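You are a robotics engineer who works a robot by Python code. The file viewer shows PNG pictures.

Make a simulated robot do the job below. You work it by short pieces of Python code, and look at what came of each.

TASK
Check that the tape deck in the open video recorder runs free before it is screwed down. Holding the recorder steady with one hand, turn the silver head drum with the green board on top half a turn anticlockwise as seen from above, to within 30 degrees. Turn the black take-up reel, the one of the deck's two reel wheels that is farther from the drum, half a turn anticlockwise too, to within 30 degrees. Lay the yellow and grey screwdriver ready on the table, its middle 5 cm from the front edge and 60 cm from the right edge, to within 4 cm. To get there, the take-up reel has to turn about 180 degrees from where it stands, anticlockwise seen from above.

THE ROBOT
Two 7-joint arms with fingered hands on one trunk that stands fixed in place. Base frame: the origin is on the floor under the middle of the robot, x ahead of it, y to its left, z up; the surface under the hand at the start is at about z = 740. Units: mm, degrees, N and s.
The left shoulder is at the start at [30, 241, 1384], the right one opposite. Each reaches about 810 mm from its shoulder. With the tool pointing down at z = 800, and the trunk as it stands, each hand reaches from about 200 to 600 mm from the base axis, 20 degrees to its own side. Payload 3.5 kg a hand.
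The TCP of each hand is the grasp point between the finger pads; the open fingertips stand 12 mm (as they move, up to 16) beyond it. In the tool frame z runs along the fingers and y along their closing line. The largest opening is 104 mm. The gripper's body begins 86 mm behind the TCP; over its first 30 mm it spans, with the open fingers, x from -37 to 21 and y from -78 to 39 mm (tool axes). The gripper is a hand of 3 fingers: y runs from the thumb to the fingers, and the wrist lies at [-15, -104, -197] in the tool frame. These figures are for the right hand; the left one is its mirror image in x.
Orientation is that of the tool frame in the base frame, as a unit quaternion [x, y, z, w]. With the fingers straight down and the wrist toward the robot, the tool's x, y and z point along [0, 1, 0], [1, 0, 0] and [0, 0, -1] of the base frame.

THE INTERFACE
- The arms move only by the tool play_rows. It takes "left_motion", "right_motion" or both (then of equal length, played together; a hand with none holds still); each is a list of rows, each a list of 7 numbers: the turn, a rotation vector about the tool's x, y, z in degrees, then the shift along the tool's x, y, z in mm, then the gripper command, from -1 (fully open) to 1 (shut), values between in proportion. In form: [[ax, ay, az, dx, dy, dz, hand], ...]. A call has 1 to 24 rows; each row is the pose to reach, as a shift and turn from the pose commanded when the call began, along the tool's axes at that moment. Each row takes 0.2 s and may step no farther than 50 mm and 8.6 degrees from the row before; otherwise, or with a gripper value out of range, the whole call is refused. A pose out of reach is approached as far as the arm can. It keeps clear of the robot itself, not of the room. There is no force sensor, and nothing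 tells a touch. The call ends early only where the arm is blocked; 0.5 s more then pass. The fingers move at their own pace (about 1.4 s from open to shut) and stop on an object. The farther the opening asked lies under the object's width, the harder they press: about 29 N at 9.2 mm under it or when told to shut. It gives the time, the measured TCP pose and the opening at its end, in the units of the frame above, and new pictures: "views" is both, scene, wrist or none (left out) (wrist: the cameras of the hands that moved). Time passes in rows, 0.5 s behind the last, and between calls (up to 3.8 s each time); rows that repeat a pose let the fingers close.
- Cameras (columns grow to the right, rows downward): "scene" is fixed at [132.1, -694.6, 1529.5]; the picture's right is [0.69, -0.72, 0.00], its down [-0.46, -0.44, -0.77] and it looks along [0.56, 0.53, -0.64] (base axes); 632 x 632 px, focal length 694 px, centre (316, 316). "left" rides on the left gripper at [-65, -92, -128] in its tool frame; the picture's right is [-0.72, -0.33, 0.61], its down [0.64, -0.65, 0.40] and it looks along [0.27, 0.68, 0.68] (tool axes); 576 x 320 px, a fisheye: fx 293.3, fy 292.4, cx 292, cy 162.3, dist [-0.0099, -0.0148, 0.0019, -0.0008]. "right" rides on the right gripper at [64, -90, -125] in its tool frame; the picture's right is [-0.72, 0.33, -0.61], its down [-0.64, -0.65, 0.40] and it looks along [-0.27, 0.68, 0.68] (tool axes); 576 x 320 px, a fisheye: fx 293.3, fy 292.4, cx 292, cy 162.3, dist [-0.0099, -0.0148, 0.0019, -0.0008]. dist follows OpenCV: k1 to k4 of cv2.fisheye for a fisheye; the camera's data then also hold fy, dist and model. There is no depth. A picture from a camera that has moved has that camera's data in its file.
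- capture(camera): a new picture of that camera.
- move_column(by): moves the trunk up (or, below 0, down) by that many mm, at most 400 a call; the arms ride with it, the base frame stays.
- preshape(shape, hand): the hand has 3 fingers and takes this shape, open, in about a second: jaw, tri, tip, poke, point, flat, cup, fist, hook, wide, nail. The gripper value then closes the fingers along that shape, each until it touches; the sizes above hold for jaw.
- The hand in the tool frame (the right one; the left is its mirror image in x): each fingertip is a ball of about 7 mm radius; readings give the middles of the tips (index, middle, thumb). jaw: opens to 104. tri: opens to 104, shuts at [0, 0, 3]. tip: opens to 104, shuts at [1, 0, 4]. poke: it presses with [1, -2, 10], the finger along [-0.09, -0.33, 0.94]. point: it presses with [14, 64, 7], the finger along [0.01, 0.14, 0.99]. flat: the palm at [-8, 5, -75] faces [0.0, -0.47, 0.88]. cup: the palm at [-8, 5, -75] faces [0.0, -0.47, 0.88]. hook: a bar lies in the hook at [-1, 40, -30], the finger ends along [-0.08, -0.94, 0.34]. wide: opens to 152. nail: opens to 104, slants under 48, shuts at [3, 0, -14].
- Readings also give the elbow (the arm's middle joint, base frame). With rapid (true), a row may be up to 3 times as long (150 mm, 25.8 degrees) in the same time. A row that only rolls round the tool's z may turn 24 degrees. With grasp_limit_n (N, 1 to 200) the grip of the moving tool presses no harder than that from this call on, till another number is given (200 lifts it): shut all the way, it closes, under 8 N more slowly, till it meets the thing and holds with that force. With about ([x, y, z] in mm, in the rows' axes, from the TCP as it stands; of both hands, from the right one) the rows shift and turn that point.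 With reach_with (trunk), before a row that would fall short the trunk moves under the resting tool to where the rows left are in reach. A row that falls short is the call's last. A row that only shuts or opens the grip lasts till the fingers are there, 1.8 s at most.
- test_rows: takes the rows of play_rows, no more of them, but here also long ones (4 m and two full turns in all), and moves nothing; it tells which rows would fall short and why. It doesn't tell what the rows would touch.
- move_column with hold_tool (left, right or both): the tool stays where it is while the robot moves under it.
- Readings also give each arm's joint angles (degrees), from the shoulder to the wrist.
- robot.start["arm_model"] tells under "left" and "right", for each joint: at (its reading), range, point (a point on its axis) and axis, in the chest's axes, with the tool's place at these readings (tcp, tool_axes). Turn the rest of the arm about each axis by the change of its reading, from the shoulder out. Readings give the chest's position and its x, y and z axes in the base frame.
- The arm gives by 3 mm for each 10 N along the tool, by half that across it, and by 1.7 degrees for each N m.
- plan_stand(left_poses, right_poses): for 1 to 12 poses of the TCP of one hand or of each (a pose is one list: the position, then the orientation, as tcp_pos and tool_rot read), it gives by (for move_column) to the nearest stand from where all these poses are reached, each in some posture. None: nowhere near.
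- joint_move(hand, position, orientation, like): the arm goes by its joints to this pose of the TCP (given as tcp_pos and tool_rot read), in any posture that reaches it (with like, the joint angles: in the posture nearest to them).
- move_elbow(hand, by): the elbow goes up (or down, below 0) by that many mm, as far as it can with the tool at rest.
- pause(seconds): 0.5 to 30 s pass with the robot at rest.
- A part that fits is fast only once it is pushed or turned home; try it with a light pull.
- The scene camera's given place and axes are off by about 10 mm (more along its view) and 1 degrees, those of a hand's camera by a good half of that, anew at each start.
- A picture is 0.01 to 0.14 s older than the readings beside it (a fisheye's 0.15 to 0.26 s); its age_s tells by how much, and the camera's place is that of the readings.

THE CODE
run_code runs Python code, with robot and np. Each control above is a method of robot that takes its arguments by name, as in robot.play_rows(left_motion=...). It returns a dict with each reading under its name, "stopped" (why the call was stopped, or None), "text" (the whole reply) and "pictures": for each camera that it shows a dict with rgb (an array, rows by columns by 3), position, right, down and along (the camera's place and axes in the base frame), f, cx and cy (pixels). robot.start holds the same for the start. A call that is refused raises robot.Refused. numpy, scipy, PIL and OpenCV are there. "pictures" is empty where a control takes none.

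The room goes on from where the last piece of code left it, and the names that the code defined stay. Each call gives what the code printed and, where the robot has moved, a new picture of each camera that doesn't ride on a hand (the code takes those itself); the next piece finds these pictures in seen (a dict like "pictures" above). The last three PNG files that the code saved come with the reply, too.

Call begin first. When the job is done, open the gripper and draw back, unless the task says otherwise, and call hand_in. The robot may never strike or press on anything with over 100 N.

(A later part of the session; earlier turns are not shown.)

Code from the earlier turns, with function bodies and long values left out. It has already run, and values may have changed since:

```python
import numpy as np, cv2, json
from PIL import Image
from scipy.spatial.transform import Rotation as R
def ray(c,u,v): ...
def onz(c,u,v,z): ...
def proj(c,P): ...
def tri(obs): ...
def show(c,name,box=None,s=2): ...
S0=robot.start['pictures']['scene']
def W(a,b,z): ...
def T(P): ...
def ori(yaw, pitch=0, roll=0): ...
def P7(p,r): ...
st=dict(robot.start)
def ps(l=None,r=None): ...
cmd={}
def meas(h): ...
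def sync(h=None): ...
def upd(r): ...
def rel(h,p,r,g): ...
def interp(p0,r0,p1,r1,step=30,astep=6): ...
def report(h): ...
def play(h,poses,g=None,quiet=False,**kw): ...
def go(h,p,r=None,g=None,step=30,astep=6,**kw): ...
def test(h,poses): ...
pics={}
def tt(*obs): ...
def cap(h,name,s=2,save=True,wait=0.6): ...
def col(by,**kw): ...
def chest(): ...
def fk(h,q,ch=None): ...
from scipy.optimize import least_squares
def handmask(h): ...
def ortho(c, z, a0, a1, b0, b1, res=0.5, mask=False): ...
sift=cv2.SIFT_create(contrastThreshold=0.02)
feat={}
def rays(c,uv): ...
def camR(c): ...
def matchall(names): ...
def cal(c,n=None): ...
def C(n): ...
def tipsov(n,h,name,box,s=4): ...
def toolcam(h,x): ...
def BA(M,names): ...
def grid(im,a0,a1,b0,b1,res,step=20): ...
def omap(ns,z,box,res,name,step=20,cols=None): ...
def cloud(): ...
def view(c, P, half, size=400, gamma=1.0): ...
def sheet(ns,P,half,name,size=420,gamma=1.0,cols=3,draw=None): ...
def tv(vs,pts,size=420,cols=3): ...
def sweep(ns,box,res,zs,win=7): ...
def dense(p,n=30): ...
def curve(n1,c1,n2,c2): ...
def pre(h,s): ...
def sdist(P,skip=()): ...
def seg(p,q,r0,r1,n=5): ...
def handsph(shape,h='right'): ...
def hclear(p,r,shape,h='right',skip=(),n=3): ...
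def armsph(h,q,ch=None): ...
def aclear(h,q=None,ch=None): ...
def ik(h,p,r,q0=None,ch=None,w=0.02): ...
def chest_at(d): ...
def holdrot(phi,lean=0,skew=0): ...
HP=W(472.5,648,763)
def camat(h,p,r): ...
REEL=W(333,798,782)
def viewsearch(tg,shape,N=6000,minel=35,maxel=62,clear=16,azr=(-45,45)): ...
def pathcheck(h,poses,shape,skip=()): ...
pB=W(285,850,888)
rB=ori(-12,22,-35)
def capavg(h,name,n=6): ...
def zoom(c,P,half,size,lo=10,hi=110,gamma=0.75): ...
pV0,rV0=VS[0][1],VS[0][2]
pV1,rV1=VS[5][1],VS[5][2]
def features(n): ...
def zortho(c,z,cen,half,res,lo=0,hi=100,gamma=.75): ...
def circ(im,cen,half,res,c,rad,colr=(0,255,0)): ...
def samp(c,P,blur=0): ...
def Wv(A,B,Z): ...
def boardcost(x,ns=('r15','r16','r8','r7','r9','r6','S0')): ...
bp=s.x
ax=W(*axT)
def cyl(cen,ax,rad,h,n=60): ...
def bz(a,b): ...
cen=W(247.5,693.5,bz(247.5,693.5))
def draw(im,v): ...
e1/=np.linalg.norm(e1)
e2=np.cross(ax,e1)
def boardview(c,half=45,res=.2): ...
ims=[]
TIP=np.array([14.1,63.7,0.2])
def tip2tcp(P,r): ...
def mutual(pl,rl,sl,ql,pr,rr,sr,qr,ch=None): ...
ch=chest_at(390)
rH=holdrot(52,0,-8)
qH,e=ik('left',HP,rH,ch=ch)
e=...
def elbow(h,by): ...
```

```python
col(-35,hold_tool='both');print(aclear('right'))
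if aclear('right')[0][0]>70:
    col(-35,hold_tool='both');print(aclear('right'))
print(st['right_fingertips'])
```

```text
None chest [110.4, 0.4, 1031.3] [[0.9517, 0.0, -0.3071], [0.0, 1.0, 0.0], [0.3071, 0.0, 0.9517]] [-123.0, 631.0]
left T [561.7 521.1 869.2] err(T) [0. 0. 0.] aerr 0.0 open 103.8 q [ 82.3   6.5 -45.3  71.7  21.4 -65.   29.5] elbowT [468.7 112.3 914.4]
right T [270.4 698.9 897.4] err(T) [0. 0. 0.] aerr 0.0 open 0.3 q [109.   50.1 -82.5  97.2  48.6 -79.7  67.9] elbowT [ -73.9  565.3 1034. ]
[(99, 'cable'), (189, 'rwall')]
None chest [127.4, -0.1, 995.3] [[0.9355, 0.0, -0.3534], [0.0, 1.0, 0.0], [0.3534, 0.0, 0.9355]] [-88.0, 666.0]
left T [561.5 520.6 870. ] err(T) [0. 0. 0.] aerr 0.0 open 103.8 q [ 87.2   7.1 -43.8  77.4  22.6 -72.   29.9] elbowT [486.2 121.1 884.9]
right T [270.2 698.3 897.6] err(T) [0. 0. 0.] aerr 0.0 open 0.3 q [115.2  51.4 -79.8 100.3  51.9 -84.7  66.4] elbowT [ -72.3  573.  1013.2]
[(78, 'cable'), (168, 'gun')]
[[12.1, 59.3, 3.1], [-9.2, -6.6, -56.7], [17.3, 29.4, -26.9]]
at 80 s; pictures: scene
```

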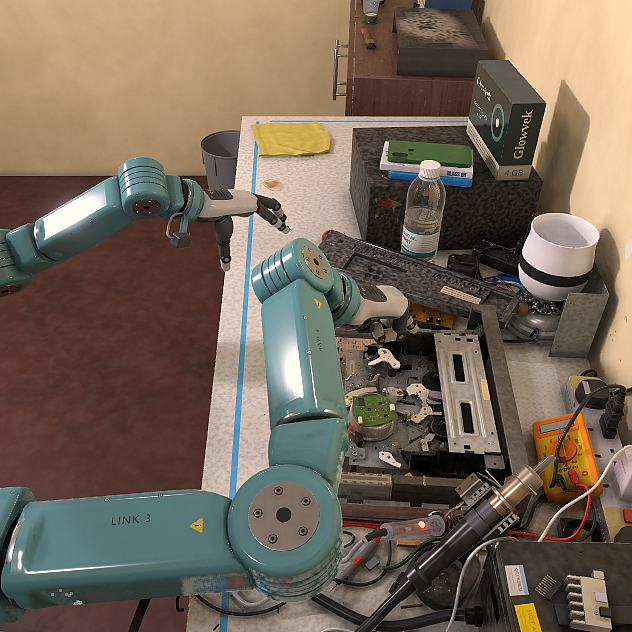

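```python
HP=W(472.3,652,764);rH=holdrot(52,0,-6)
pre1=W(490,590,860);pre2=HP+[0,0,45]
path=interp(*cmd['left'],pre1,rH)+interp(pre1,rH,pre2,rH)
pathcheck('left',path,30)
q=st['left_joint angles'];m=[]
for p,r in path:
    q,e=ik('left',p,r,q);m.append(mutual(p,r,30,q,*cmd['right'],'point',st['right_joint angles']))
print(m)
print(test('left',[(pre1,rH),(pre2,rH),(HP,rH),(HP-[0,0,5],rH)]))
```

```text
hand (25, 'base') arm (116, 'table') ikerr 0.0 [ 80.7 -21.  -33.3  45.8 -11.6 -52.4 100.1]
[157, 149, 141, 134, 128, 122, 117, 112, 108, 104, 100, 97, 88, 84, 86]
every row is in reach
left fingertips at the last pose, as now bent (base frame): [[847.0, -99.0, 760.0], [842.0, -90.0, 746.0], [748.0, -162.0, 755.0]]
at 80 s; pictures: scene
```

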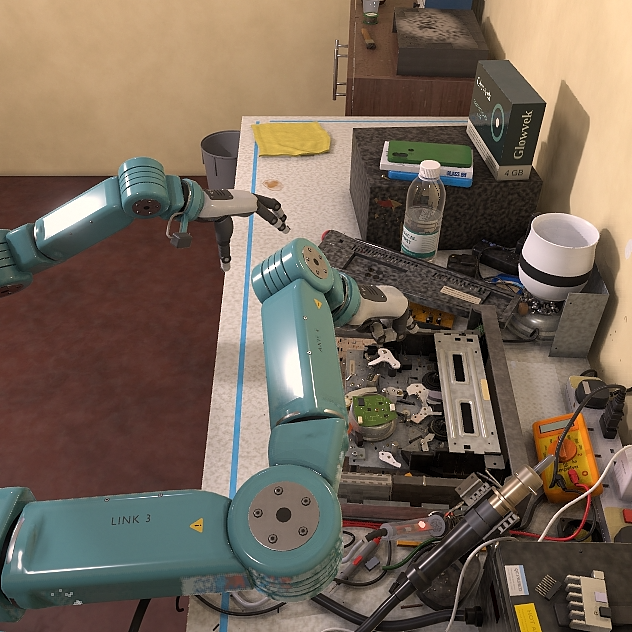

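```python
def gv(w): return 1-2*w/104
go('left',pre1,rH,g=gv(30),step=20,astep=5);go('left',pre2,rH,step=15)
c=cap('left','l5');print(st['left_fingertips']);report('left')
def tips(h):
    p,r=meas(h);return p+r.apply(np.array(st[h+'_fingertips']))
print(T(tips('left')))
```

```text
left T [489.9 591.8 857.3] err(T) [-0.1  1.8 -2.7] aerr 0.5 open 29.2 q [ 84.2  -1.8 -51.6  73.6   7.9 -69.9 108.5] elbowT [446.8 152.5 870.2]
left T [472.  653.  806.2] err(T) [-0.3  1.  -2.8] aerr 0.4 open 29.2 q [ 96.5 -10.9 -76.7  44.8  19.2 -51.  125.5] elbowT [413.1 191.9 923.3]
[[-5.5, 22.0, 4.5], [10.5, 22.0, 3.6], [0.1, -23.0, 3.3]]
left T [472.1 652.9 806.1] err(T) [-0.2  0.9 -2.9] aerr 0.4 open 29.2 q [ 96.5 -10.8 -76.6  44.9  19.2 -51.1 125.4] elbowT [413.1 191.9 923.3]
[[492.5 663.5 807.7]
 [494.4 653.1 795.7]
 [449.  651.5 803.9]]
at 86 s; pictures: scene, l5.png
```

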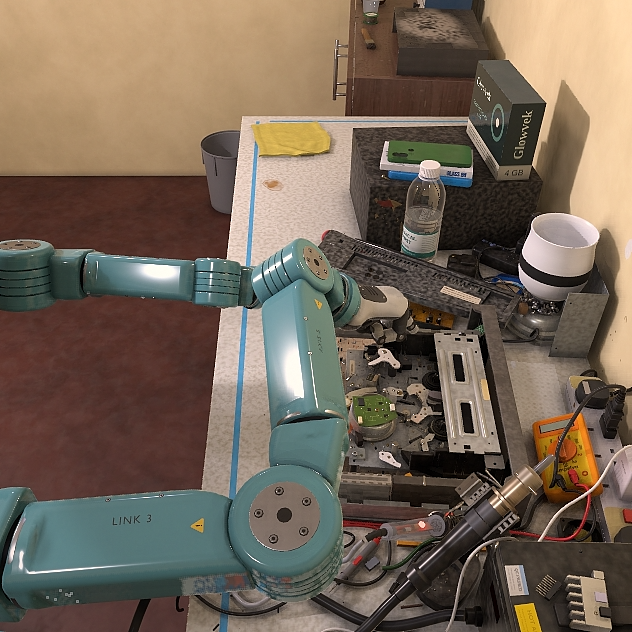

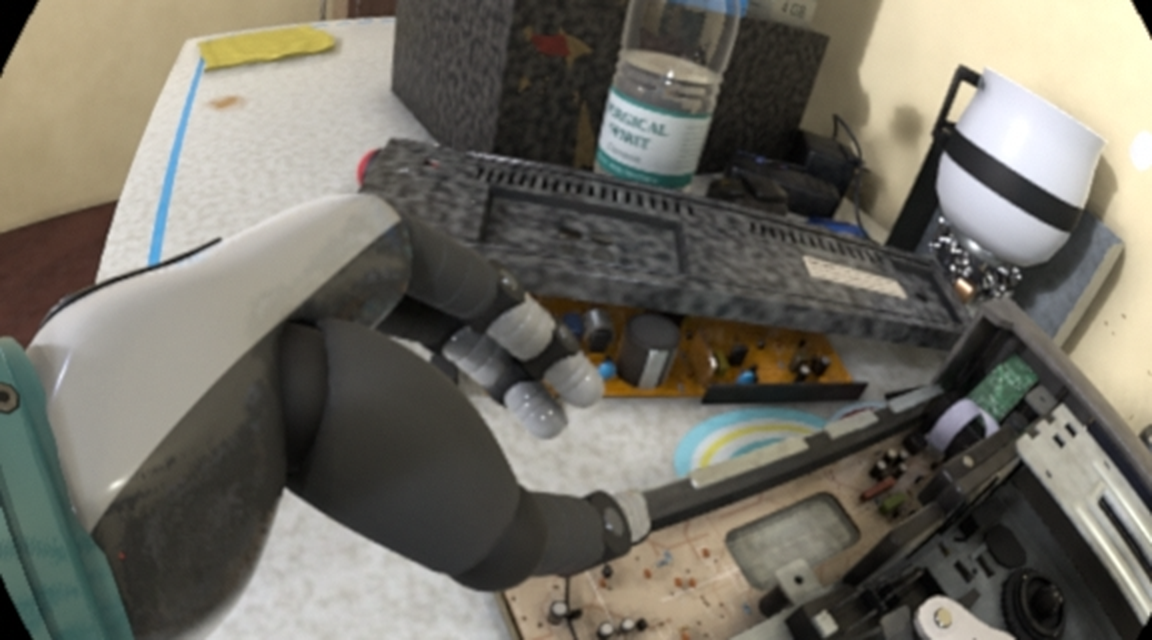

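```python
c=cal(pics['l5']);im=cv2.resize(c['rgb'],None,fx=3,fy=3,interpolation=cv2.INTER_CUBIC)
def dot(im,c,P,colr,s=3,r=2):
    for u in proj(c,P): cv2.circle(im,(int((u[0]+.5)*s),int((u[1]+.5)*s)),r,colr,-1)
for b in range(630,860,10):
    a=472.3-(b-652)*np.tan(np.radians(4.2))
    dot(im,c,W(a+3.5,b,770),(255,0,0));dot(im,c,W(a-3.5,b,770),(0,255,0));dot(im,c,W(a-3.5,b,751),(0,255,255))
dot(im,c,cyl(W(333,799,782),np.array([0,0,1.]),16,0,24),(255,255,0));dot(im,c,tips('left'),(255,0,255),r=4)
Image.fromarray(im).crop((700,400,1728,960)).save('a.png')
for phi,lean,sk in((52,0,-6),(52,0,-14),(46,0,-12),(52,-10,-6),(52,10,-6)):
    r=holdrot(phi,lean,sk);cc=camat('left',HP,r);print(phi,lean,sk,proj(cc,REEL),T(cc['position']))
```

```text
52 0 -6 [[553.5 271.5]] [395.3 578.4 895.3]
52 0 -14 [[543.6 243.4]] [406.3 568.4 895.3]
46 0 -12 [[560.  236.3]] [399.5 584.3 900.7]
52 -10 -6 [[538.1 286.6]] [419.1 582.7 908.7]
52 10 -6 [[566.7 251.7]] [374.2 574.6 877.9]
at 86 s; pictures: a.png
```

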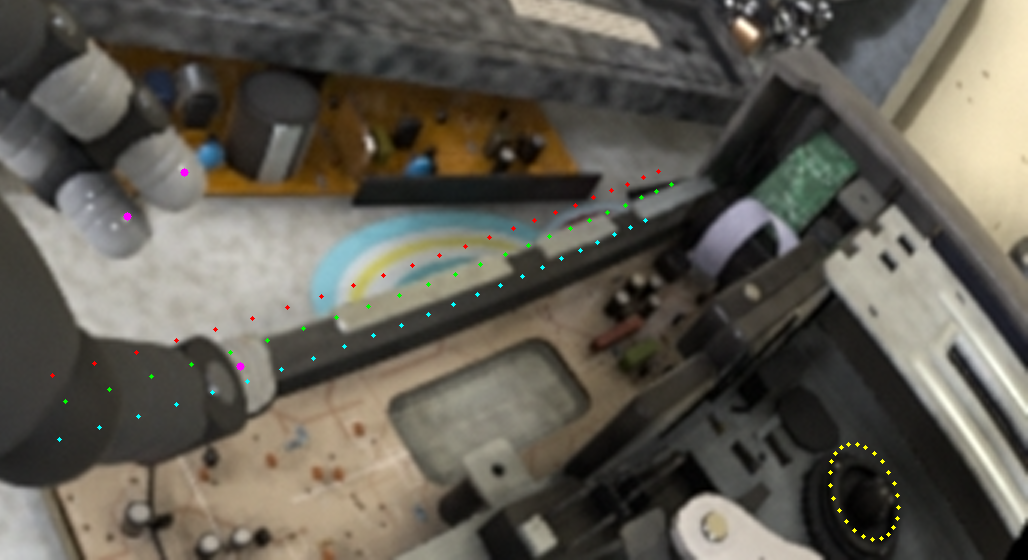

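```python
def feat2(n,z):
    c=pics[n];im,uv,m=ortho(c,z,-150,700,440,950,0.6,True)
    k,d=sift.detectAndCompute(cv2.cvtColor(im,cv2.COLOR_RGB2GRAY),m)
    xy=np.array([q.pt for q in k],np.float32)
    u=cv2.remap(uv,xy[:,0:1],xy[:,1:2],cv2.INTER_LINEAR)[:,0]
    feat[n]=(xy,u,d,np.array([q.angle for q in k]),np.array([q.size for q in k]))
feat2('l5',755)
names=list(pics);M=matchall(names);print([(m[0],len(m[2])) for m in M if m[1]=='l5']);X,CC=BA(M,names)
print(np.round(X[-6:],2).tolist())
c=C('l5');im=cv2.resize(c['rgb'],None,fx=3,fy=3,interpolation=cv2.INTER_CUBIC)
for b in range(630,860,10):
    a=472.3-(b-652)*np.tan(np.radians(4.2))
    dot(im,c,W(a+3.5,b,770),(255,0,0));dot(im,c,W(a-3.5,b,770),(0,255,0));dot(im,c,W(a-3.5,b,751),(0,255,255))
dot(im,c,cyl(W(333,799,782),np.array([0,0,1.]),16,0,24),(255,255,0));dot(im,toolcam('left',X),np.array(st['left_fingertips']),(255,0,255),r=4)
Image.fromarray(im).crop((700,400,1728,960)).save('a.png')
vw=sheet(['l5','l3','r8','r6','S0','l4'],W(468,700,768),30,'b.png',gamma=0.8)
```

```text
[('L0', 8), ('S0', 20), ('r4', 18), ('l1', 26), ('r5', 82), ('r6', 92), ('r7', 8), ('r8', 50), ('r9', 28), ('l2', 36), ('l3', 23), ('l4', 27), ('r10', 57), ('r11', 6), ('r13', 5), ('r14', 7), ('r16', 5)]
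median px 0.12781915092023707 tips [ 0.2  0.2 -1.4 -2.   1.3 -2.4 -1.1  1.1 -0.7  0.1 -1.2  4. ]
[[0.44, -0.04, -20.03, -0.19, -0.4, 0.12], [1.37, -1.63, 4.07, -0.4, -0.09, -0.05], [-4.87, 3.46, -2.78, -0.37, 0.96, -0.36]]
pose corr rms [0.75, 0.47, 0.66, 0.05, 0.06, 0.07]
[1.75, 0.32, 0.99, 0.04, -0.15, 0.16]
at 86 s; pictures: a.png, b.png
```

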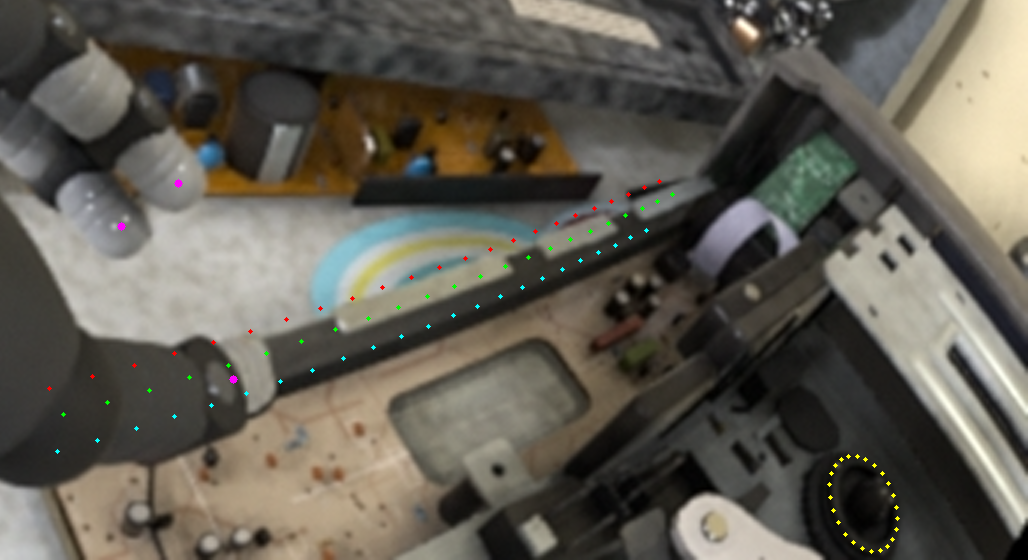

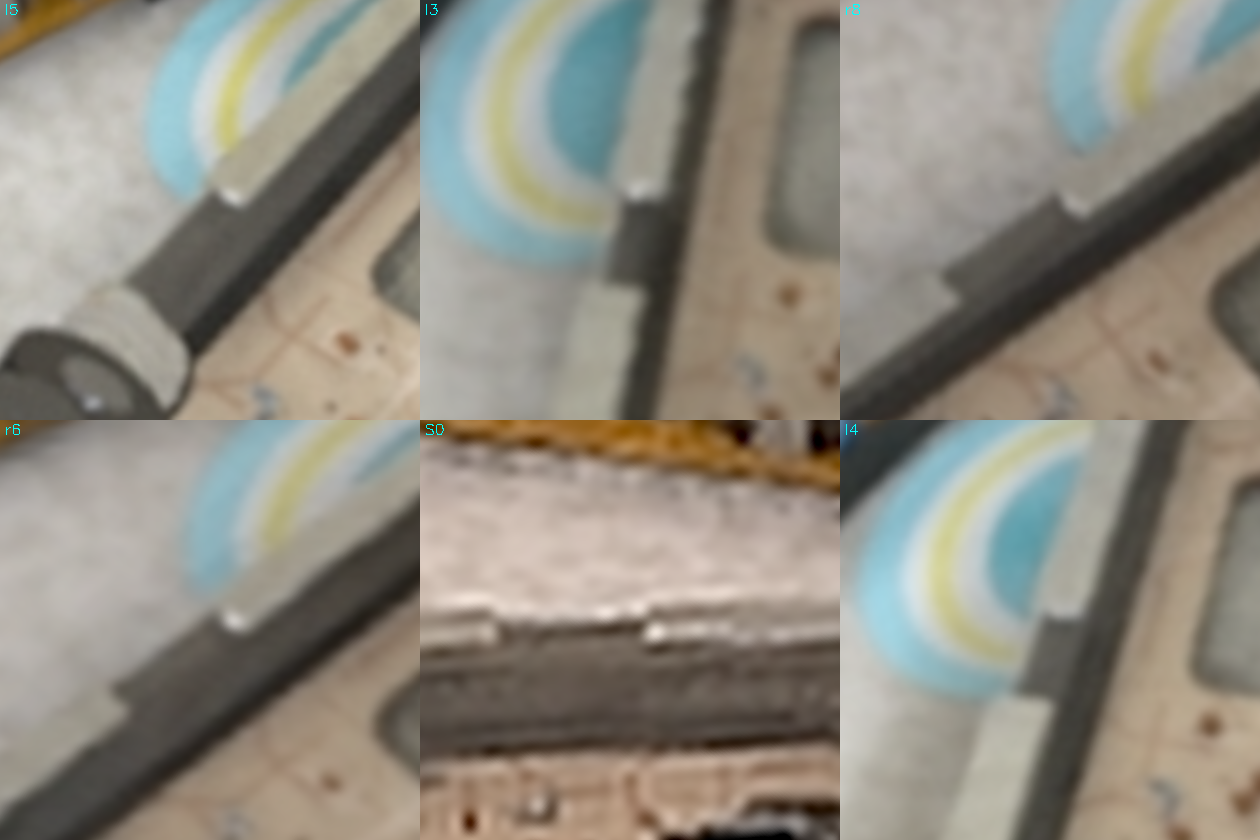

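```python
go('left',W(471,651,785),step=8)
go('left',W(471,651,766.5),step=5)
c=cap('left','l6');report('left');print(T(tips('left')),st['left_fingertips'])
```

```text
left T [470.2 651.3 782.4] err(T) [-0.8  0.3 -2.6] aerr 0.4 open 29.2 q [ 98.  -10.8 -86.3  43.5  22.9 -47.8 132.2] elbowT [414.6 192.4 924.6]
left T [472.7 651.9 764.1] err(T) [ 1.7  0.9 -2.4] aerr 0.4 open 29.2 q [ 96.  -11.8 -86.6  40.9  20.9 -45.7 133.1] elbowT [409.8 193.8 913.6]
left T [472.8 651.8 764.1] err(T) [ 1.8  0.8 -2.4] aerr 0.4 open 29.2 q [ 96.  -11.8 -86.6  40.9  20.9 -45.8 133.1] elbowT [409.8 193.8 913.6]
[[493.3 662.4 765.7]
 [495.1 652.  753.7]
 [449.7 650.4 761.9]] [[-5.5, 22.0, 4.5], [10.5, 22.0, 3.6], [0.1, -23.0, 3.3]]
at 89 s; pictures: scene, l6.png
```

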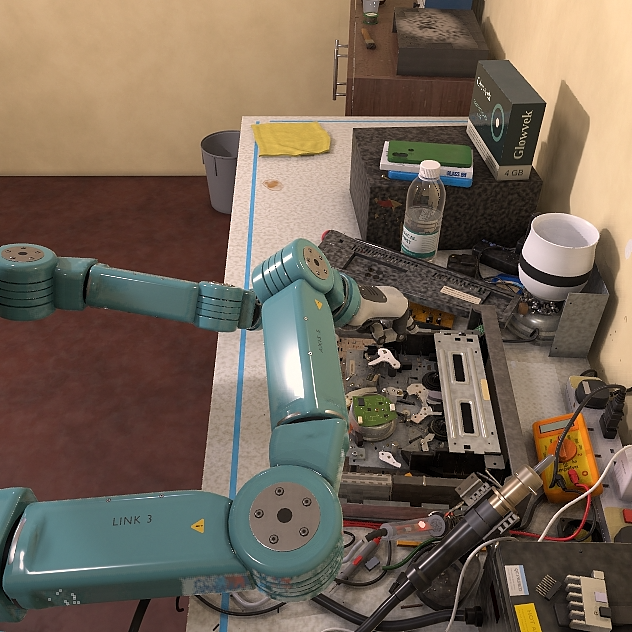

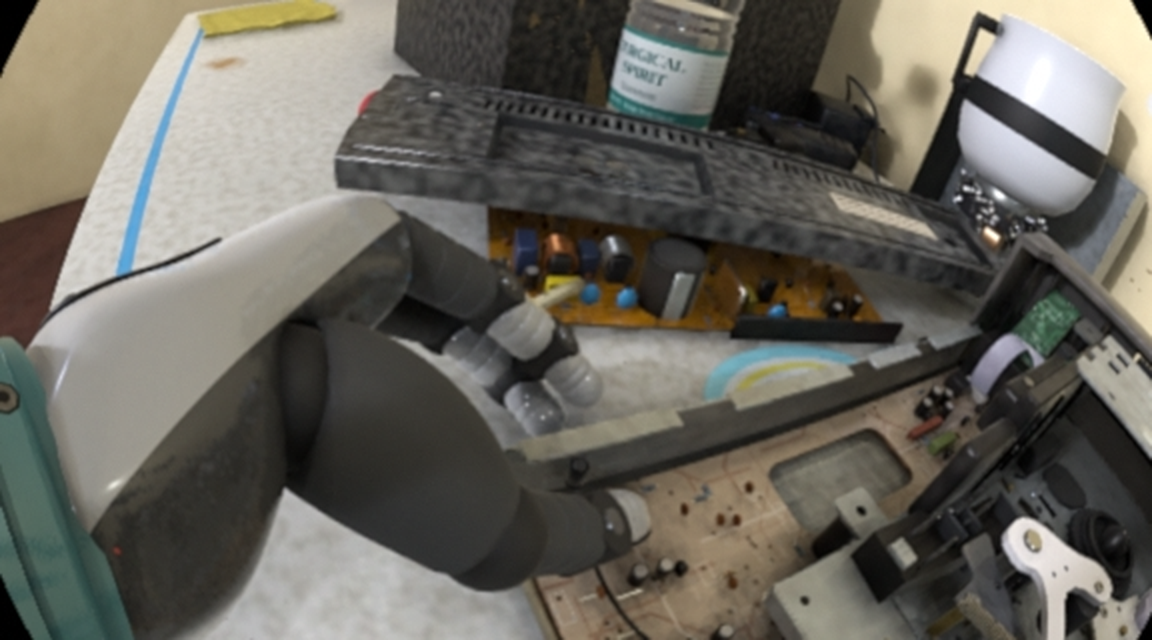

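```python
go('left',W(469,658,766),step=4)
p,r=cmd['left']
play('left',[(p,r)]*4,g=[gv(22),gv(16),1,1],grasp_limit_n=12)
c=cap('left','l7');report('left');print(T(tips('left')),st['left_fingertips'])
```

```text
left T [469.6 659.1 765.1] err(T) [ 0.6  1.1 -0.9] aerr 0.4 open 29.2 q [ 96.1 -14.7 -86.2  35.6  21.6 -43.6 131.5] elbowT [396.3 202.4 917.4]
left T [471.2 658.3 763.2] err(T) [ 2.2  0.3 -2.8] aerr 0.7 open 1.1 q [ 96.1 -14.7 -86.2  35.4  21.6 -43.5 131.6] elbowT [396.3 202.4 917.4]
left T [470.9 658.2 763.1] err(T) [ 1.9  0.2 -2.9] aerr 0.6 open 0.5 q [ 96.1 -14.7 -86.2  35.5  21.5 -43.6 131.7] elbowT [396.3 202.4 917.4]
[[475.6 667.  766. ]
 [478.9 655.2 752.1]
 [466.4 660.7 763.2]] [[-7.1, 6.2, 4.4], [11.3, 7.4, 3.4], [-2.0, -4.0, 2.4]]
at 93 s; pictures: scene, l7.png
```

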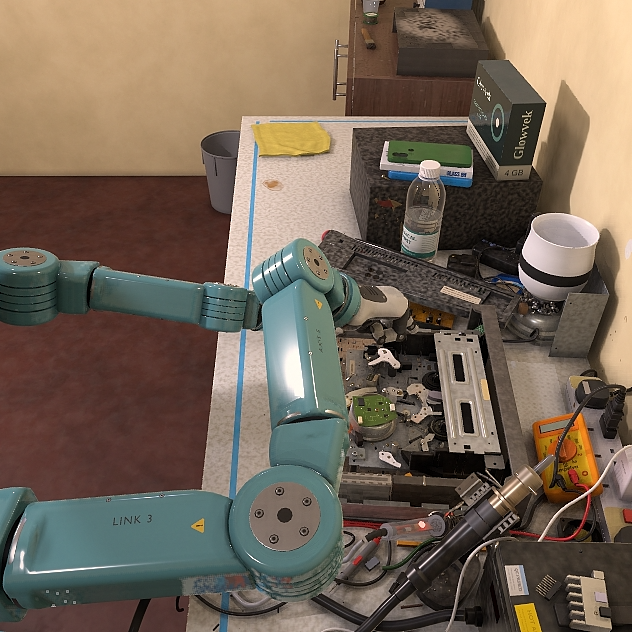

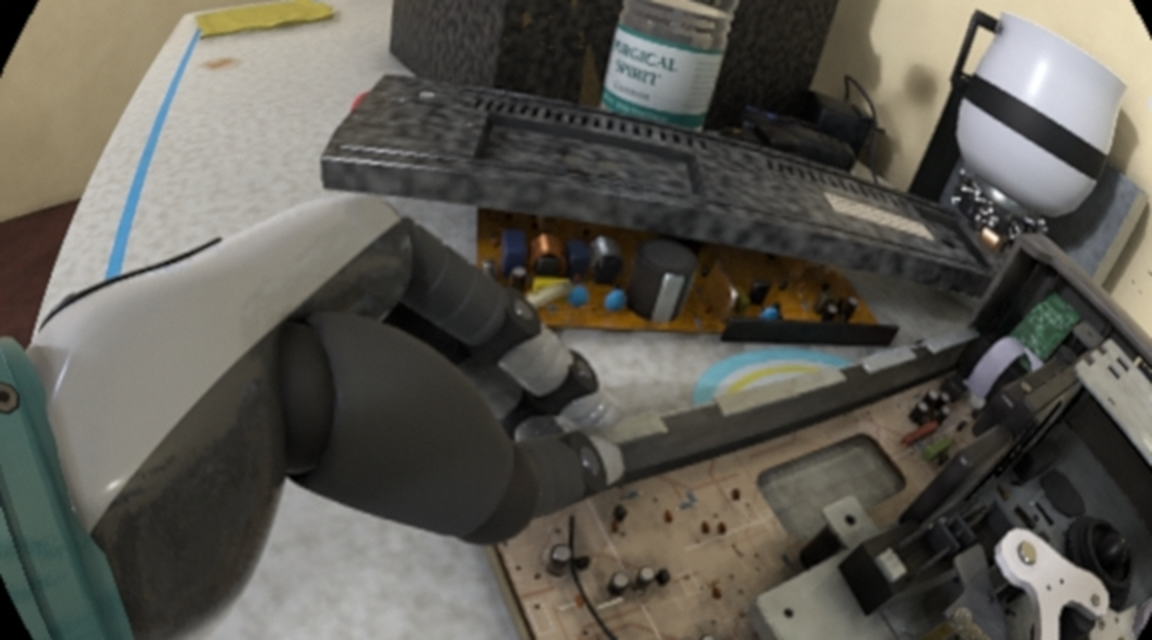

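```python
show(pics['l7'],'a.png',(220,150,380,280),7)
def shift(c1,c2,box):
    x0,y0,x1,y1=box;f=lambda c:cv2.cvtColor(c['rgb'],cv2.COLOR_RGB2GRAY).astype(np.float32)[y0:y1,x0:x1]
    w=np.eye(2,3,dtype=np.float32);cc,w=cv2.findTransformECC(f(c1),f(c2),w,cv2.MOTION_TRANSLATION);return np.round(w[:,2],2).tolist(),round(cc,3)
s1=cap('scene','tmp',save=False,wait=0);del pics['tmp']
print('plate',shift(S0,s1,(430,340,500,470)),'front',shift(S0,s1,(360,440,460,510)),'mug',shift(S0,s1,(520,210,600,300)))
```

```text
plate ([0.029999999329447746, 0.009999999776482582], 0.997) front ([0.029999999329447746, 0.029999999329447746], 0.99) mug ([-0.0, -0.0], 1.0)
at 93 s; pictures: a.png
```

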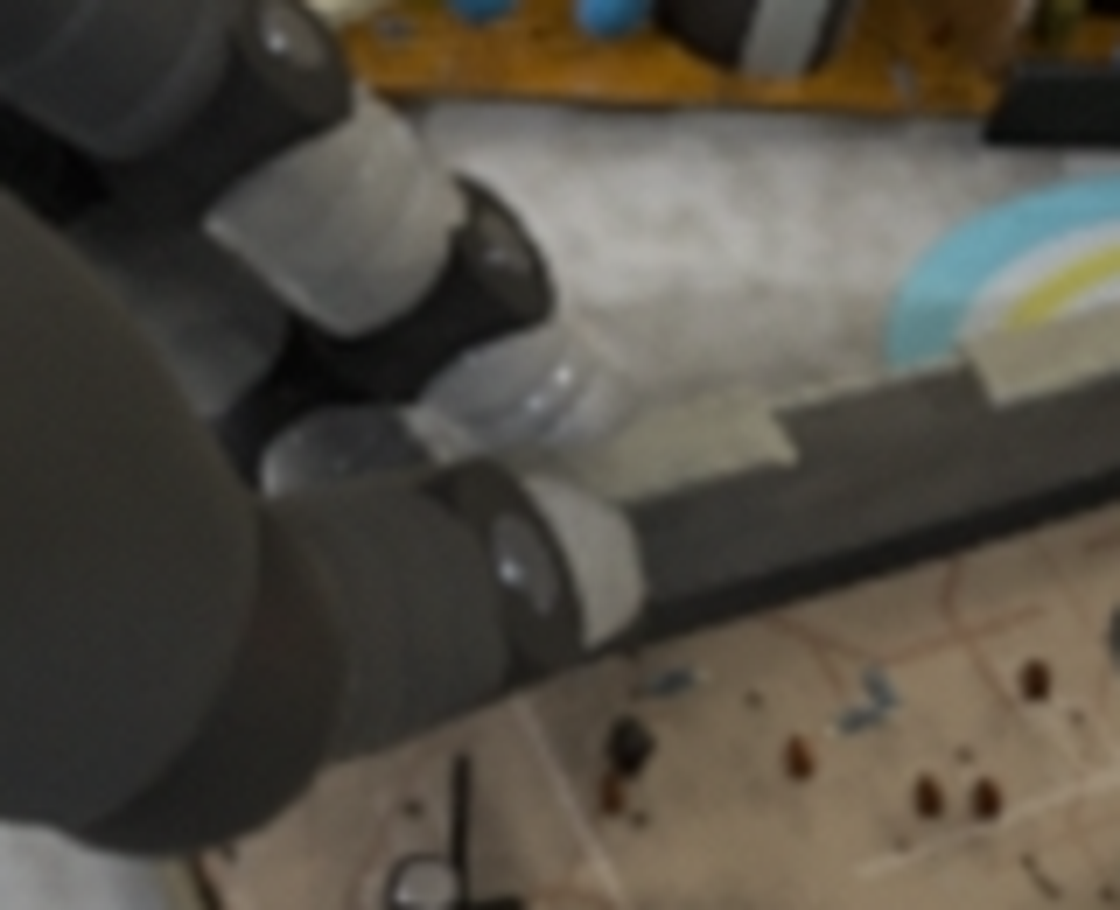

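```python
p0,r0=cmd['left']
for da in(2,4,2,0,1.5):
    go('left',p0+W(da,0,0),quiet=True);upd(robot.pause(seconds=.5))
    print(da,T(meas('left')[0]),T(tips('left'))[:,0],st['left_fingertips'],st['left_opening'])
s1=cap('scene','tmp',save=False,wait=0);del pics['tmp']
print('plate',shift(S0,s1,(430,340,500,470)),'front',shift(S0,s1,(360,440,460,510)))
```

```text
2 [471.1 658.3 763.2] [476.9 479.1 465.5] [[-5.9, 7.1, 4.0], [11.3, 7.4, 3.4], [-0.7, -5.3, 2.0]] 0.3
4 [473.7 658.  763.9] [478.5 481.3 468.1] [[-4.6, 6.0, 4.5], [10.8, 7.1, 4.0], [-0.3, -5.4, 1.5]] 0.3
2 [473.5 657.9 763.8] [480.1 481.1 467.9] [[-5.0, 7.8, 4.1], [10.8, 7.1, 4.0], [-0.3, -5.4, 1.5]] 0.3
0 [472.  659.  763.5] [478.2 479.6 466.4] [[-6.2, 7.5, 4.4], [10.8, 7.1, 4.0], [-0.3, -5.4, 1.5]] 0.3
1.5 [472.1 659.  763.4] [478.3 479.8 467. ] [[-6.2, 7.5, 4.4], [10.8, 7.1, 4.0], [-0.9, -4.8, 2.4]] 0.3
plate ([0.019999999552965164, 0.019999999552965164], 0.997) front ([0.019999999552965164, 0.009999999776482582], 0.989)
at 98 s; pictures: scene
```

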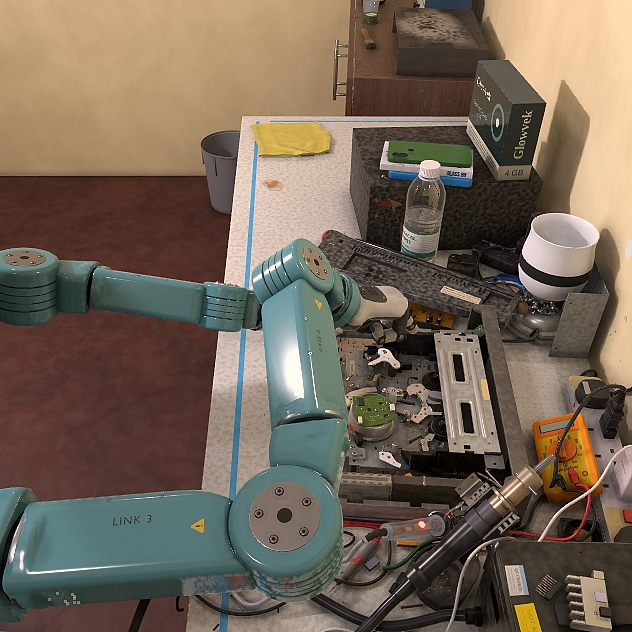

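```python
cs=[]
for da in(-3,1.5,6,1.5):
    go('left',p0+W(da,0,0),quiet=True,step=2);c=cap('left','tmp',save=False);cs.append(c);del pics['tmp']
    print(da,T(meas('left')[0]),st['left_fingertips'],st['left_opening'])
for c in cs[1:]:
    print('pcb',shift(cs[0],c,(300,245,370,300)),'thumb',shift(cs[0],c,(280,220,305,245)),'index',shift(cs[0],c,(258,172,298,200)))
Image.fromarray(np.hstack([cv2.resize(c['rgb'][160:280,240:340],None,fx=4,fy=4,interpolation=cv2.INTER_CUBIC) for c in cs[:3]])).save('a.png')
s1=cap('scene','tmp',save=False,wait=0);del pics['tmp']
print('plate',shift(S0,s1,(430,340,500,470)),'front',shift(S0,s1,(360,440,460,510)))
```

```text
-3 [471.2 659.3 763.2] [[-6.2, 7.5, 4.2], [11.2, 7.8, 3.5], [-1.0, -4.0, 1.3]] 0.5
1.5 [471.6 659.3 763.2] [[-6.2, 7.5, 4.2], [11.2, 7.4, 4.1], [-0.5, -4.9, 1.9]] 0.7
6 [473.7 659.4 763.6] [[-6.0, 5.0, 3.8], [11.8, 5.4, 3.0], [-0.2, -7.5, 1.6]] 0.9
1.5 [473.1 659.1 763.5] [[-6.0, 5.0, 3.8], [11.6, 6.4, 2.4], [0.2, -5.9, 2.2]] 0.5
pcb ([0.6700000166893005, 0.47999998927116394], 0.964) thumb ([0.17000000178813934, 0.3199999928474426], 0.984) index ([0.05000000074505806, 0.38999998569488525], 0.994)
pcb ([1.5, 3.7200000286102295], 0.945) thumb ([1.0399999618530273, 3.0799999237060547], 0.992) index ([0.20000000298023224, 1.8600000143051147], 0.982)
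pcb ([1.3200000524520874, 3.140000104904175], 0.97) thumb ([0.8799999952316284, 2.5299999713897705], 0.992) index ([0.09000000357627869, 1.5700000524520874], 0.992)
plate ([0.03999999910593033, 0.14000000059604645], 0.997) front ([0.10999999940395355, 0.20999999344348907], 0.987)
at 103 s; pictures: scene, a.png
```

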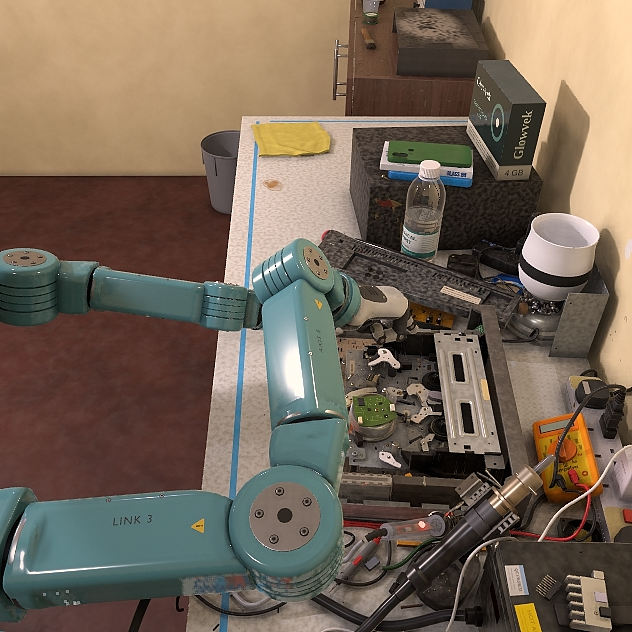

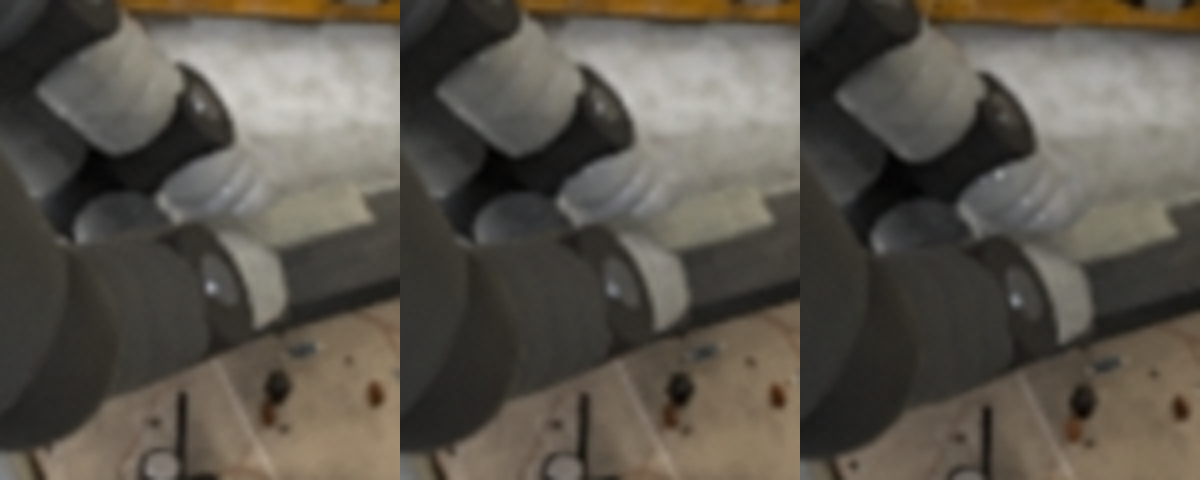

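```python
go('left',p0+W(2.5,0,0),quiet=True)
rD=ori(-20,6)
def bpt(th,rad,h): return cen+rad*(np.cos(np.radians(th))*e1+np.sin(np.radians(th))*e2)+ax*h
TIP=np.array([13,61.5,1.7])
th0=-20;radD=19
hov=tip2tcp(bpt(th0,radD,7+15),rD);print(T(hov),T(cmd['right'][0]))
path=interp(*cmd['right'],hov+[0,0,25],rD,10)+interp(hov+[0,0,25],rD,hov,rD,10)
pathcheck('right',path,'point')
def state():
    print('  tip',T(tips('right')[0]),st['right_fingertips'][0],'arm',aclear('right')[0],'mut',mutual(*meas('left'),10,st['left_joint angles'],*meas('right'),'point',st['right_joint angles']),'chest',st['chest position'],'left',T(meas('left')[0]))
go('right',hov+[0,0,25],rD,step=10);state()
```

```text
[189.7 639.5 832.7] [270.2 698.3 897.6]
hand (9, 'drum') arm (77, 'cable') ikerr 0.0 [109.1  66.9 -81.5 124.   51.5 -85.9  76.5]
right T [190.5 640.1 858.9] err(T) [0.8 0.6 1.2] aerr 0.5 open 0.3 q [110.2  66.3 -77.6 123.6  54.1 -89.2  74.3] elbowT [-152.2  564.8  988.1]
  tip [226.5 688.7 862.4] [12.1, 59.3, 3.1] arm (90, 'cable') mut 143 chest [126.9, -0.1, 993.8] left [473.  659.1 763.4]
at 107 s; pictures: scene
```

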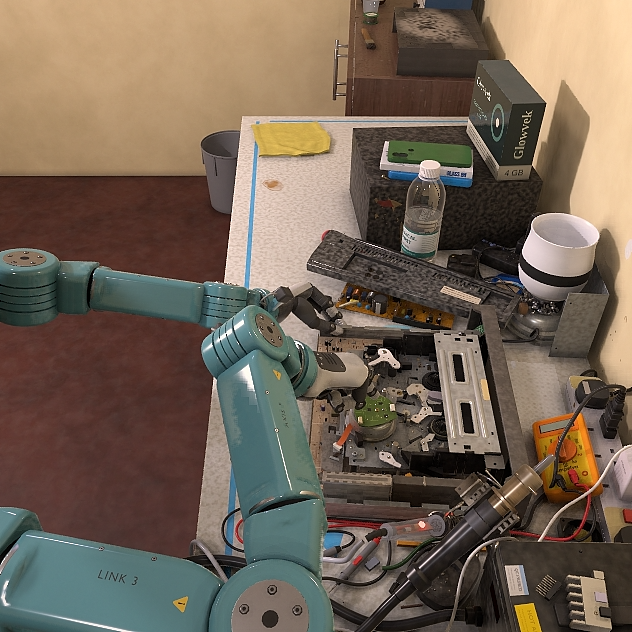

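```python
go('right',hov,rD,step=6);c=cap('right','tmp',save=False);s=cap('scene','tmp',save=False,wait=0);del pics['tmp'];state()
def look(P,half=45,size=600,name='a.png',cams=('right','scene'),gamma=.8,extra=None,wait=0.6):
    ims=[];out=[]
    for i,h in enumerate(cams):
        c=cap(h,'tmp',save=False,wait=wait if i==0 else 0);del pics['tmp'];out.append(c)
        v=view(cal(c,'S0' if h=='scene' else None),P,half,size,gamma);im=v['rgb'].copy()
        t=tips('right')[0];u=proj(v,t)[0];cv2.circle(im,(int(u[0]),int(u[1])),int(7*v['f']/np.linalg.norm(t-v['position'])),(255,0,255),1)
        if extra is not None:
            for u in proj(v,extra): cv2.circle(im,(int(u[0]),int(u[1])),1,(255,255,0),-1)
        ims.append(im)
    Image.fromarray(np.hstack(ims)).save(name);return out
o=look(cen+[0,0,15],55,extra=cyl(cen,ax,radD,0));show(o[0],'b.png')
```

```text
right T [191.1 640.7 831.9] err(T) [ 1.4  1.2 -0.8] aerr 0.4 open 0.3 q [108.9  66.7 -81.4 124.1  51.  -86.2  76.7] elbowT [-152.5  566.5  984.7]
  tip [227.  689.4 835.5] [12.1, 59.3, 3.1] arm (82, 'cable') mut 130 chest [127.0, -0.1, 993.5] left [473.  659.1 763.4]
at 109 s; pictures: scene, a.png, b.png
```

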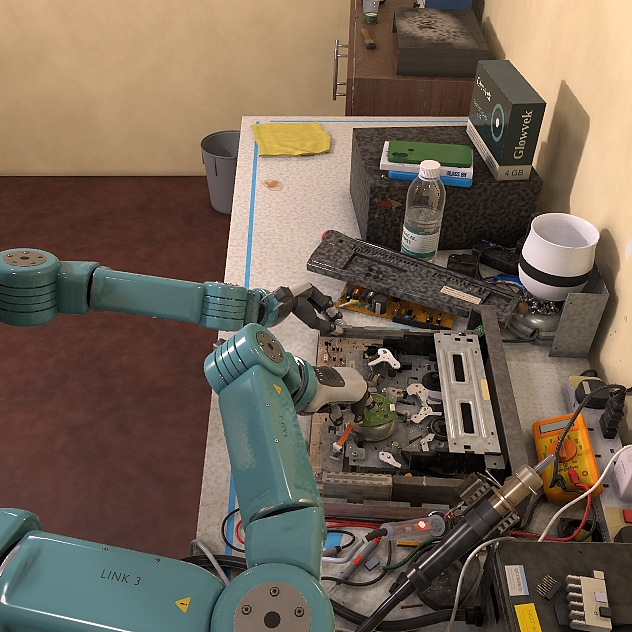

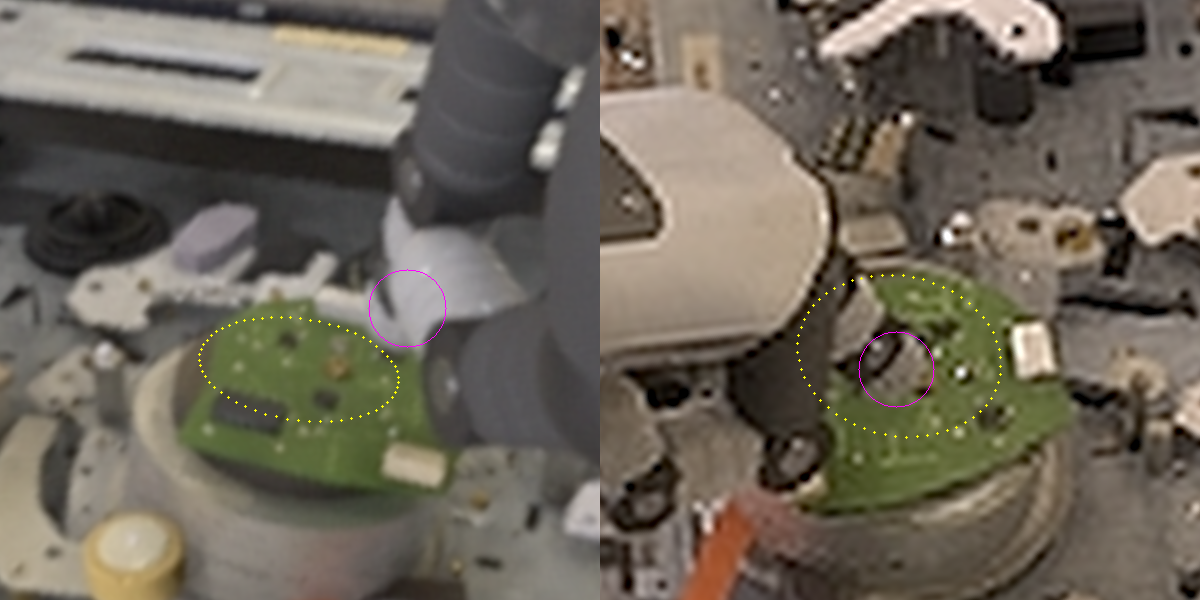

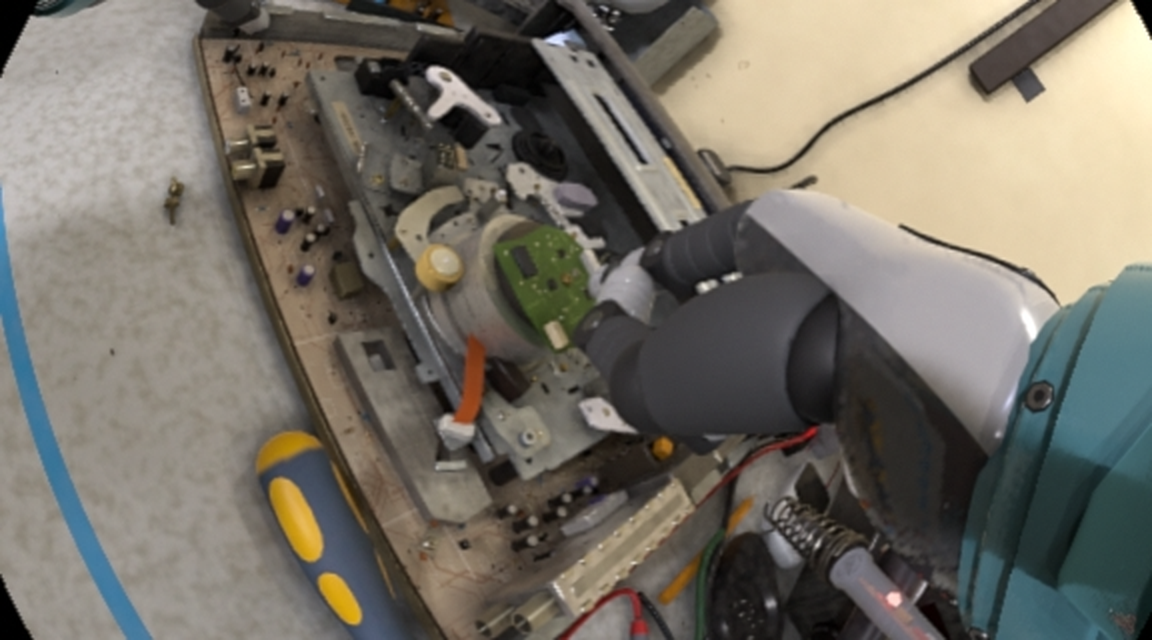

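```python
TIP=np.array([12.3,59.8,2.8])
def polarD(P):
    d=P-cen;return np.degrees(np.arctan2(d@e2,d@e1)),np.hypot(d@e1,d@e2),d@ax
ref=None
for h in(14,11,9,8,7,6,5):
    go('right',tip2tcp(bpt(th0,radD,h),rD),step=3,quiet=True);c=cap('right','tmp',save=False);del pics['tmp']
    if ref is None: ref=c
    p,r=meas('right')
    print(h,'rigid tip',np.array(polarD(p+r.apply(TIP))),st['right_fingertips'][0],'bg',shift(ref,c,(245,118,285,165))[0],'knuckle',shift(ref,c,(322,105,365,135))[0])
```

```text
14 rigid tip [-18.4  18.8  15.1] [12.1, 59.3, 3.1] bg [-0.0, 0.0] knuckle [-0.0, -0.0]
11 rigid tip [-19.5  19.   11.4] [12.1, 59.3, 3.1] bg [2.4700000286102295, -2.2200000286102295] knuckle [2.319999933242798, -1.0299999713897705]
9 rigid tip [-17.4  19.6   8.8] [12.1, 59.3, 3.1] bg [3.75, -3.5] knuckle [3.7200000286102295, -1.4900000095367432]
8 rigid tip [-15.2  18.6   8.7] [12.1, 59.3, 3.1] bg [5.170000076293945, -3.3299999237060547] knuckle [4.619999885559082, -2.009999990463257]
7 rigid tip [-18.8  17.6   6.3] [12.1, 59.3, 3.1] bg [6.670000076293945, -4.480000019073486] knuckle [5.809999942779541, -2.259999990463257]
6 rigid tip [-20.6  18.7   5.1] [12.1, 59.3, 3.1] bg [7.420000076293945, -5.329999923706055] knuckle [6.570000171661377, -2.759999990463257]
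5 rigid tip [-17.7  17.8   3.7] [12.1, 59.3, 3.1] bg [8.1899995803833, -6.010000228881836] knuckle [7.329999923706055, -3.0399999618530273]
at 117 s; pictures: scene
```

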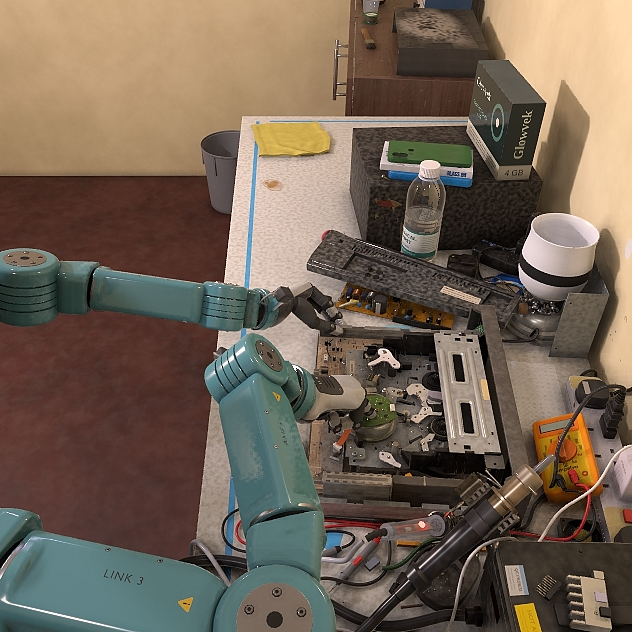

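```python
o=look(cen+[0,0,8],40,extra=cyl(cen,ax,radD,0));state()
def refine(c,refs,z=770):
    # pose of one picture from matches to the calibrated pictures
    pics['_t']=c;feat2('_t',z);MM=[m for m in sum([matchall([n,'_t']) for n in refs],[])];del pics['_t']
    c0=cal(c);p0=c0['position'];R0_=camR(c0)
    def res(e,raw=False):
        p2=p0+e[:3];R2=R.from_rotvec(np.radians(e[3:])).as_matrix()@R0_;r=[]
        for n,m,d1,d2 in MM:
            p1,R1=CC[n];a=d1@R1.T;b=d2@R2.T;t=p2-p1;t=t/np.linalg.norm(t);na=np.cross(t,a);nb=np.cross(t,b)
            r.append(np.sum(na*b,1)/np.sqrt(np.sum(na**2,1)+np.sum(nb**2,1))*293/0.4)
        r=np.concatenate(r)
        if raw: return r
        return np.r_[np.sign(r)*np.sqrt(np.log1p(r**2))*0.7,e/[2,2,2,.4,.4,.4]]
    s=least_squares(res,np.zeros(6));d=dict(c0);d['position']=p0+s.x[:3];Rm=R.from_rotvec(np.radians(s.x[3:])).as_matrix()@R0_
    d['right'],d['down'],d['along']=Rm.T;d['n']=sum(len(m[2]) for m in MM);d['med']=np.median(abs(res(s.x,True)))*.4;d['e']=s.x
    t=toolcam(c['hand'],X);Rt=Rm@camR(t).T;d['tool']=(d['position']-Rt@t['position'],R.from_matrix(Rt))
    return d
REFS=['r5','r6','r7','r8','r9','r10','r11','r12','r13','r14','r15','r16','l2','l3','l5']
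d=refine(o[0],REFS);print(d['n'],d['med'],d['e'],'vis tcp',T(d['tool'][0]),'read',T(meas('right')[0]),np.array(polarD(d['tool'][0]+d['tool'][1].apply(TIP))))
```

```text
tip [229.8 688.2 819. ] [12.1, 59.3, 3.1] arm (75, 'cable') mut 122 chest [127.0, -0.1, 993.5] left [472.9 659.2 763.5]
190 0.09826088157467779 [-0.7  1.2  1.4  0.   0.   0.1] vis tcp [192.7 639.  816.6] read [193.9 639.5 815.6] [-18.7  19.    4.8]
at 118 s; pictures: scene, a.png
```

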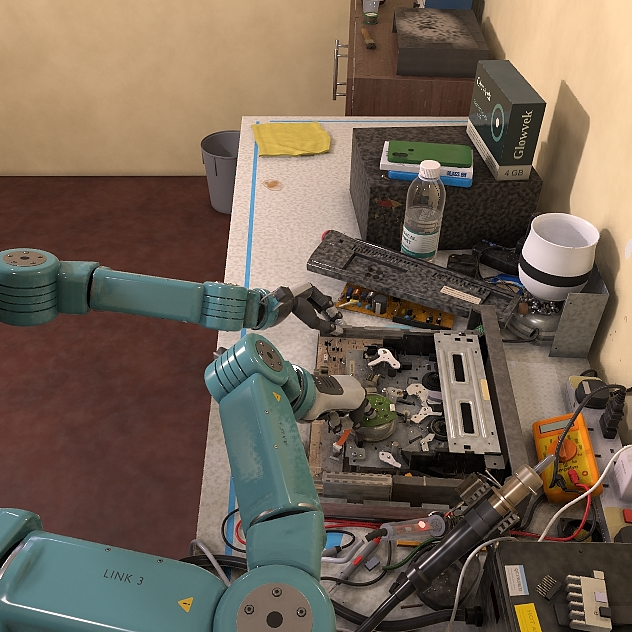

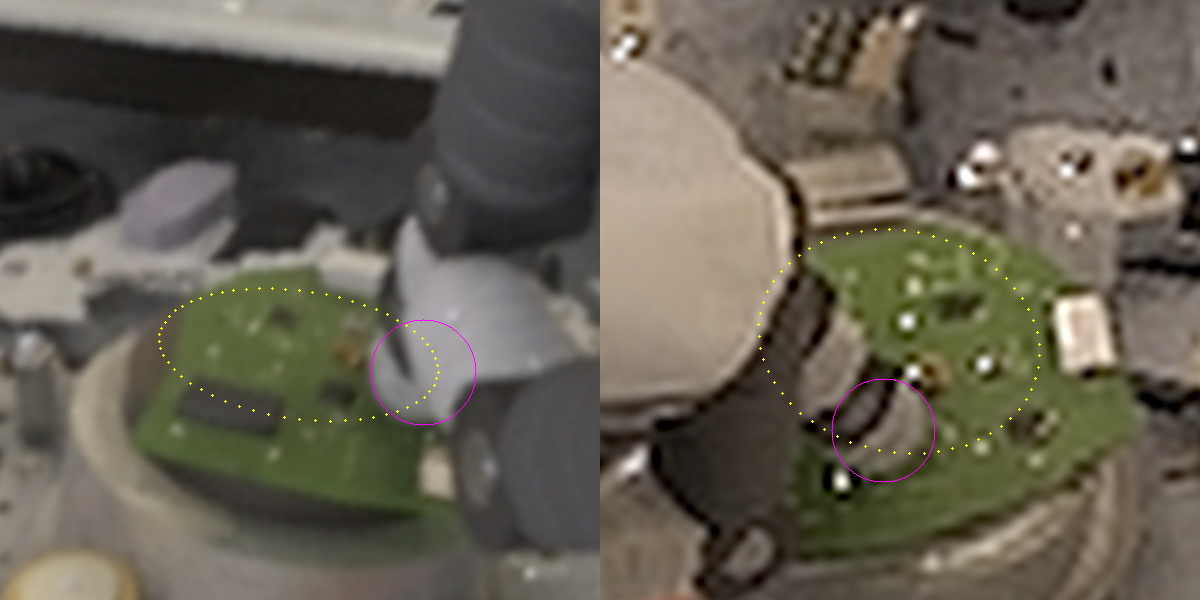

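```python
def strokeD(t0,t1,h,dt=4,rad=None):
    n=int(np.ceil(abs(t1-t0)/dt));return play('right',[(tip2tcp(bpt(t,rad or radD,h),rD),rD) for t in np.linspace(t0,t1,n+1)[1:]],quiet=True)
refB=boardview(C('r16'))
def showboard(o,name='a.png'):
    d=refine(o[0],REFS);print('vis tip',np.array(polarD(d['tool'][0]+d['tool'][1].apply(TIP))),d['n'],round(d['med'],2))
    ims=[refB,boardview(d),boardview(cal(o[1],'S0'))]
    ims=[i.copy() for i in ims]
    for im in ims:
        cv2.drawMarker(im,(225,225),(255,0,255))
        for t in range(0,360,10): cv2.circle(im,(int(225+200*np.cos(np.radians(t))),int(225-200*np.sin(np.radians(t)))),3 if t%30==0 else 1,(255,255,0),-1)
    Image.fromarray(np.hstack(ims)).save(name);return d
strokeD(-20,5,5);o=look(cen+[0,0,8],40,name='b.png');state();d=showboard(o)
```

```text
tip [226.9 697.3 818.8] [12.1, 59.3, 3.1] arm (72, 'cable') mut 127 chest [127.0, -0.1, 993.5] left [472.9 659.2 763.5]
vis tip [ 6.6 19.3  5.4] 207 0.12
at 120 s; pictures: scene, b.png, a.png
```

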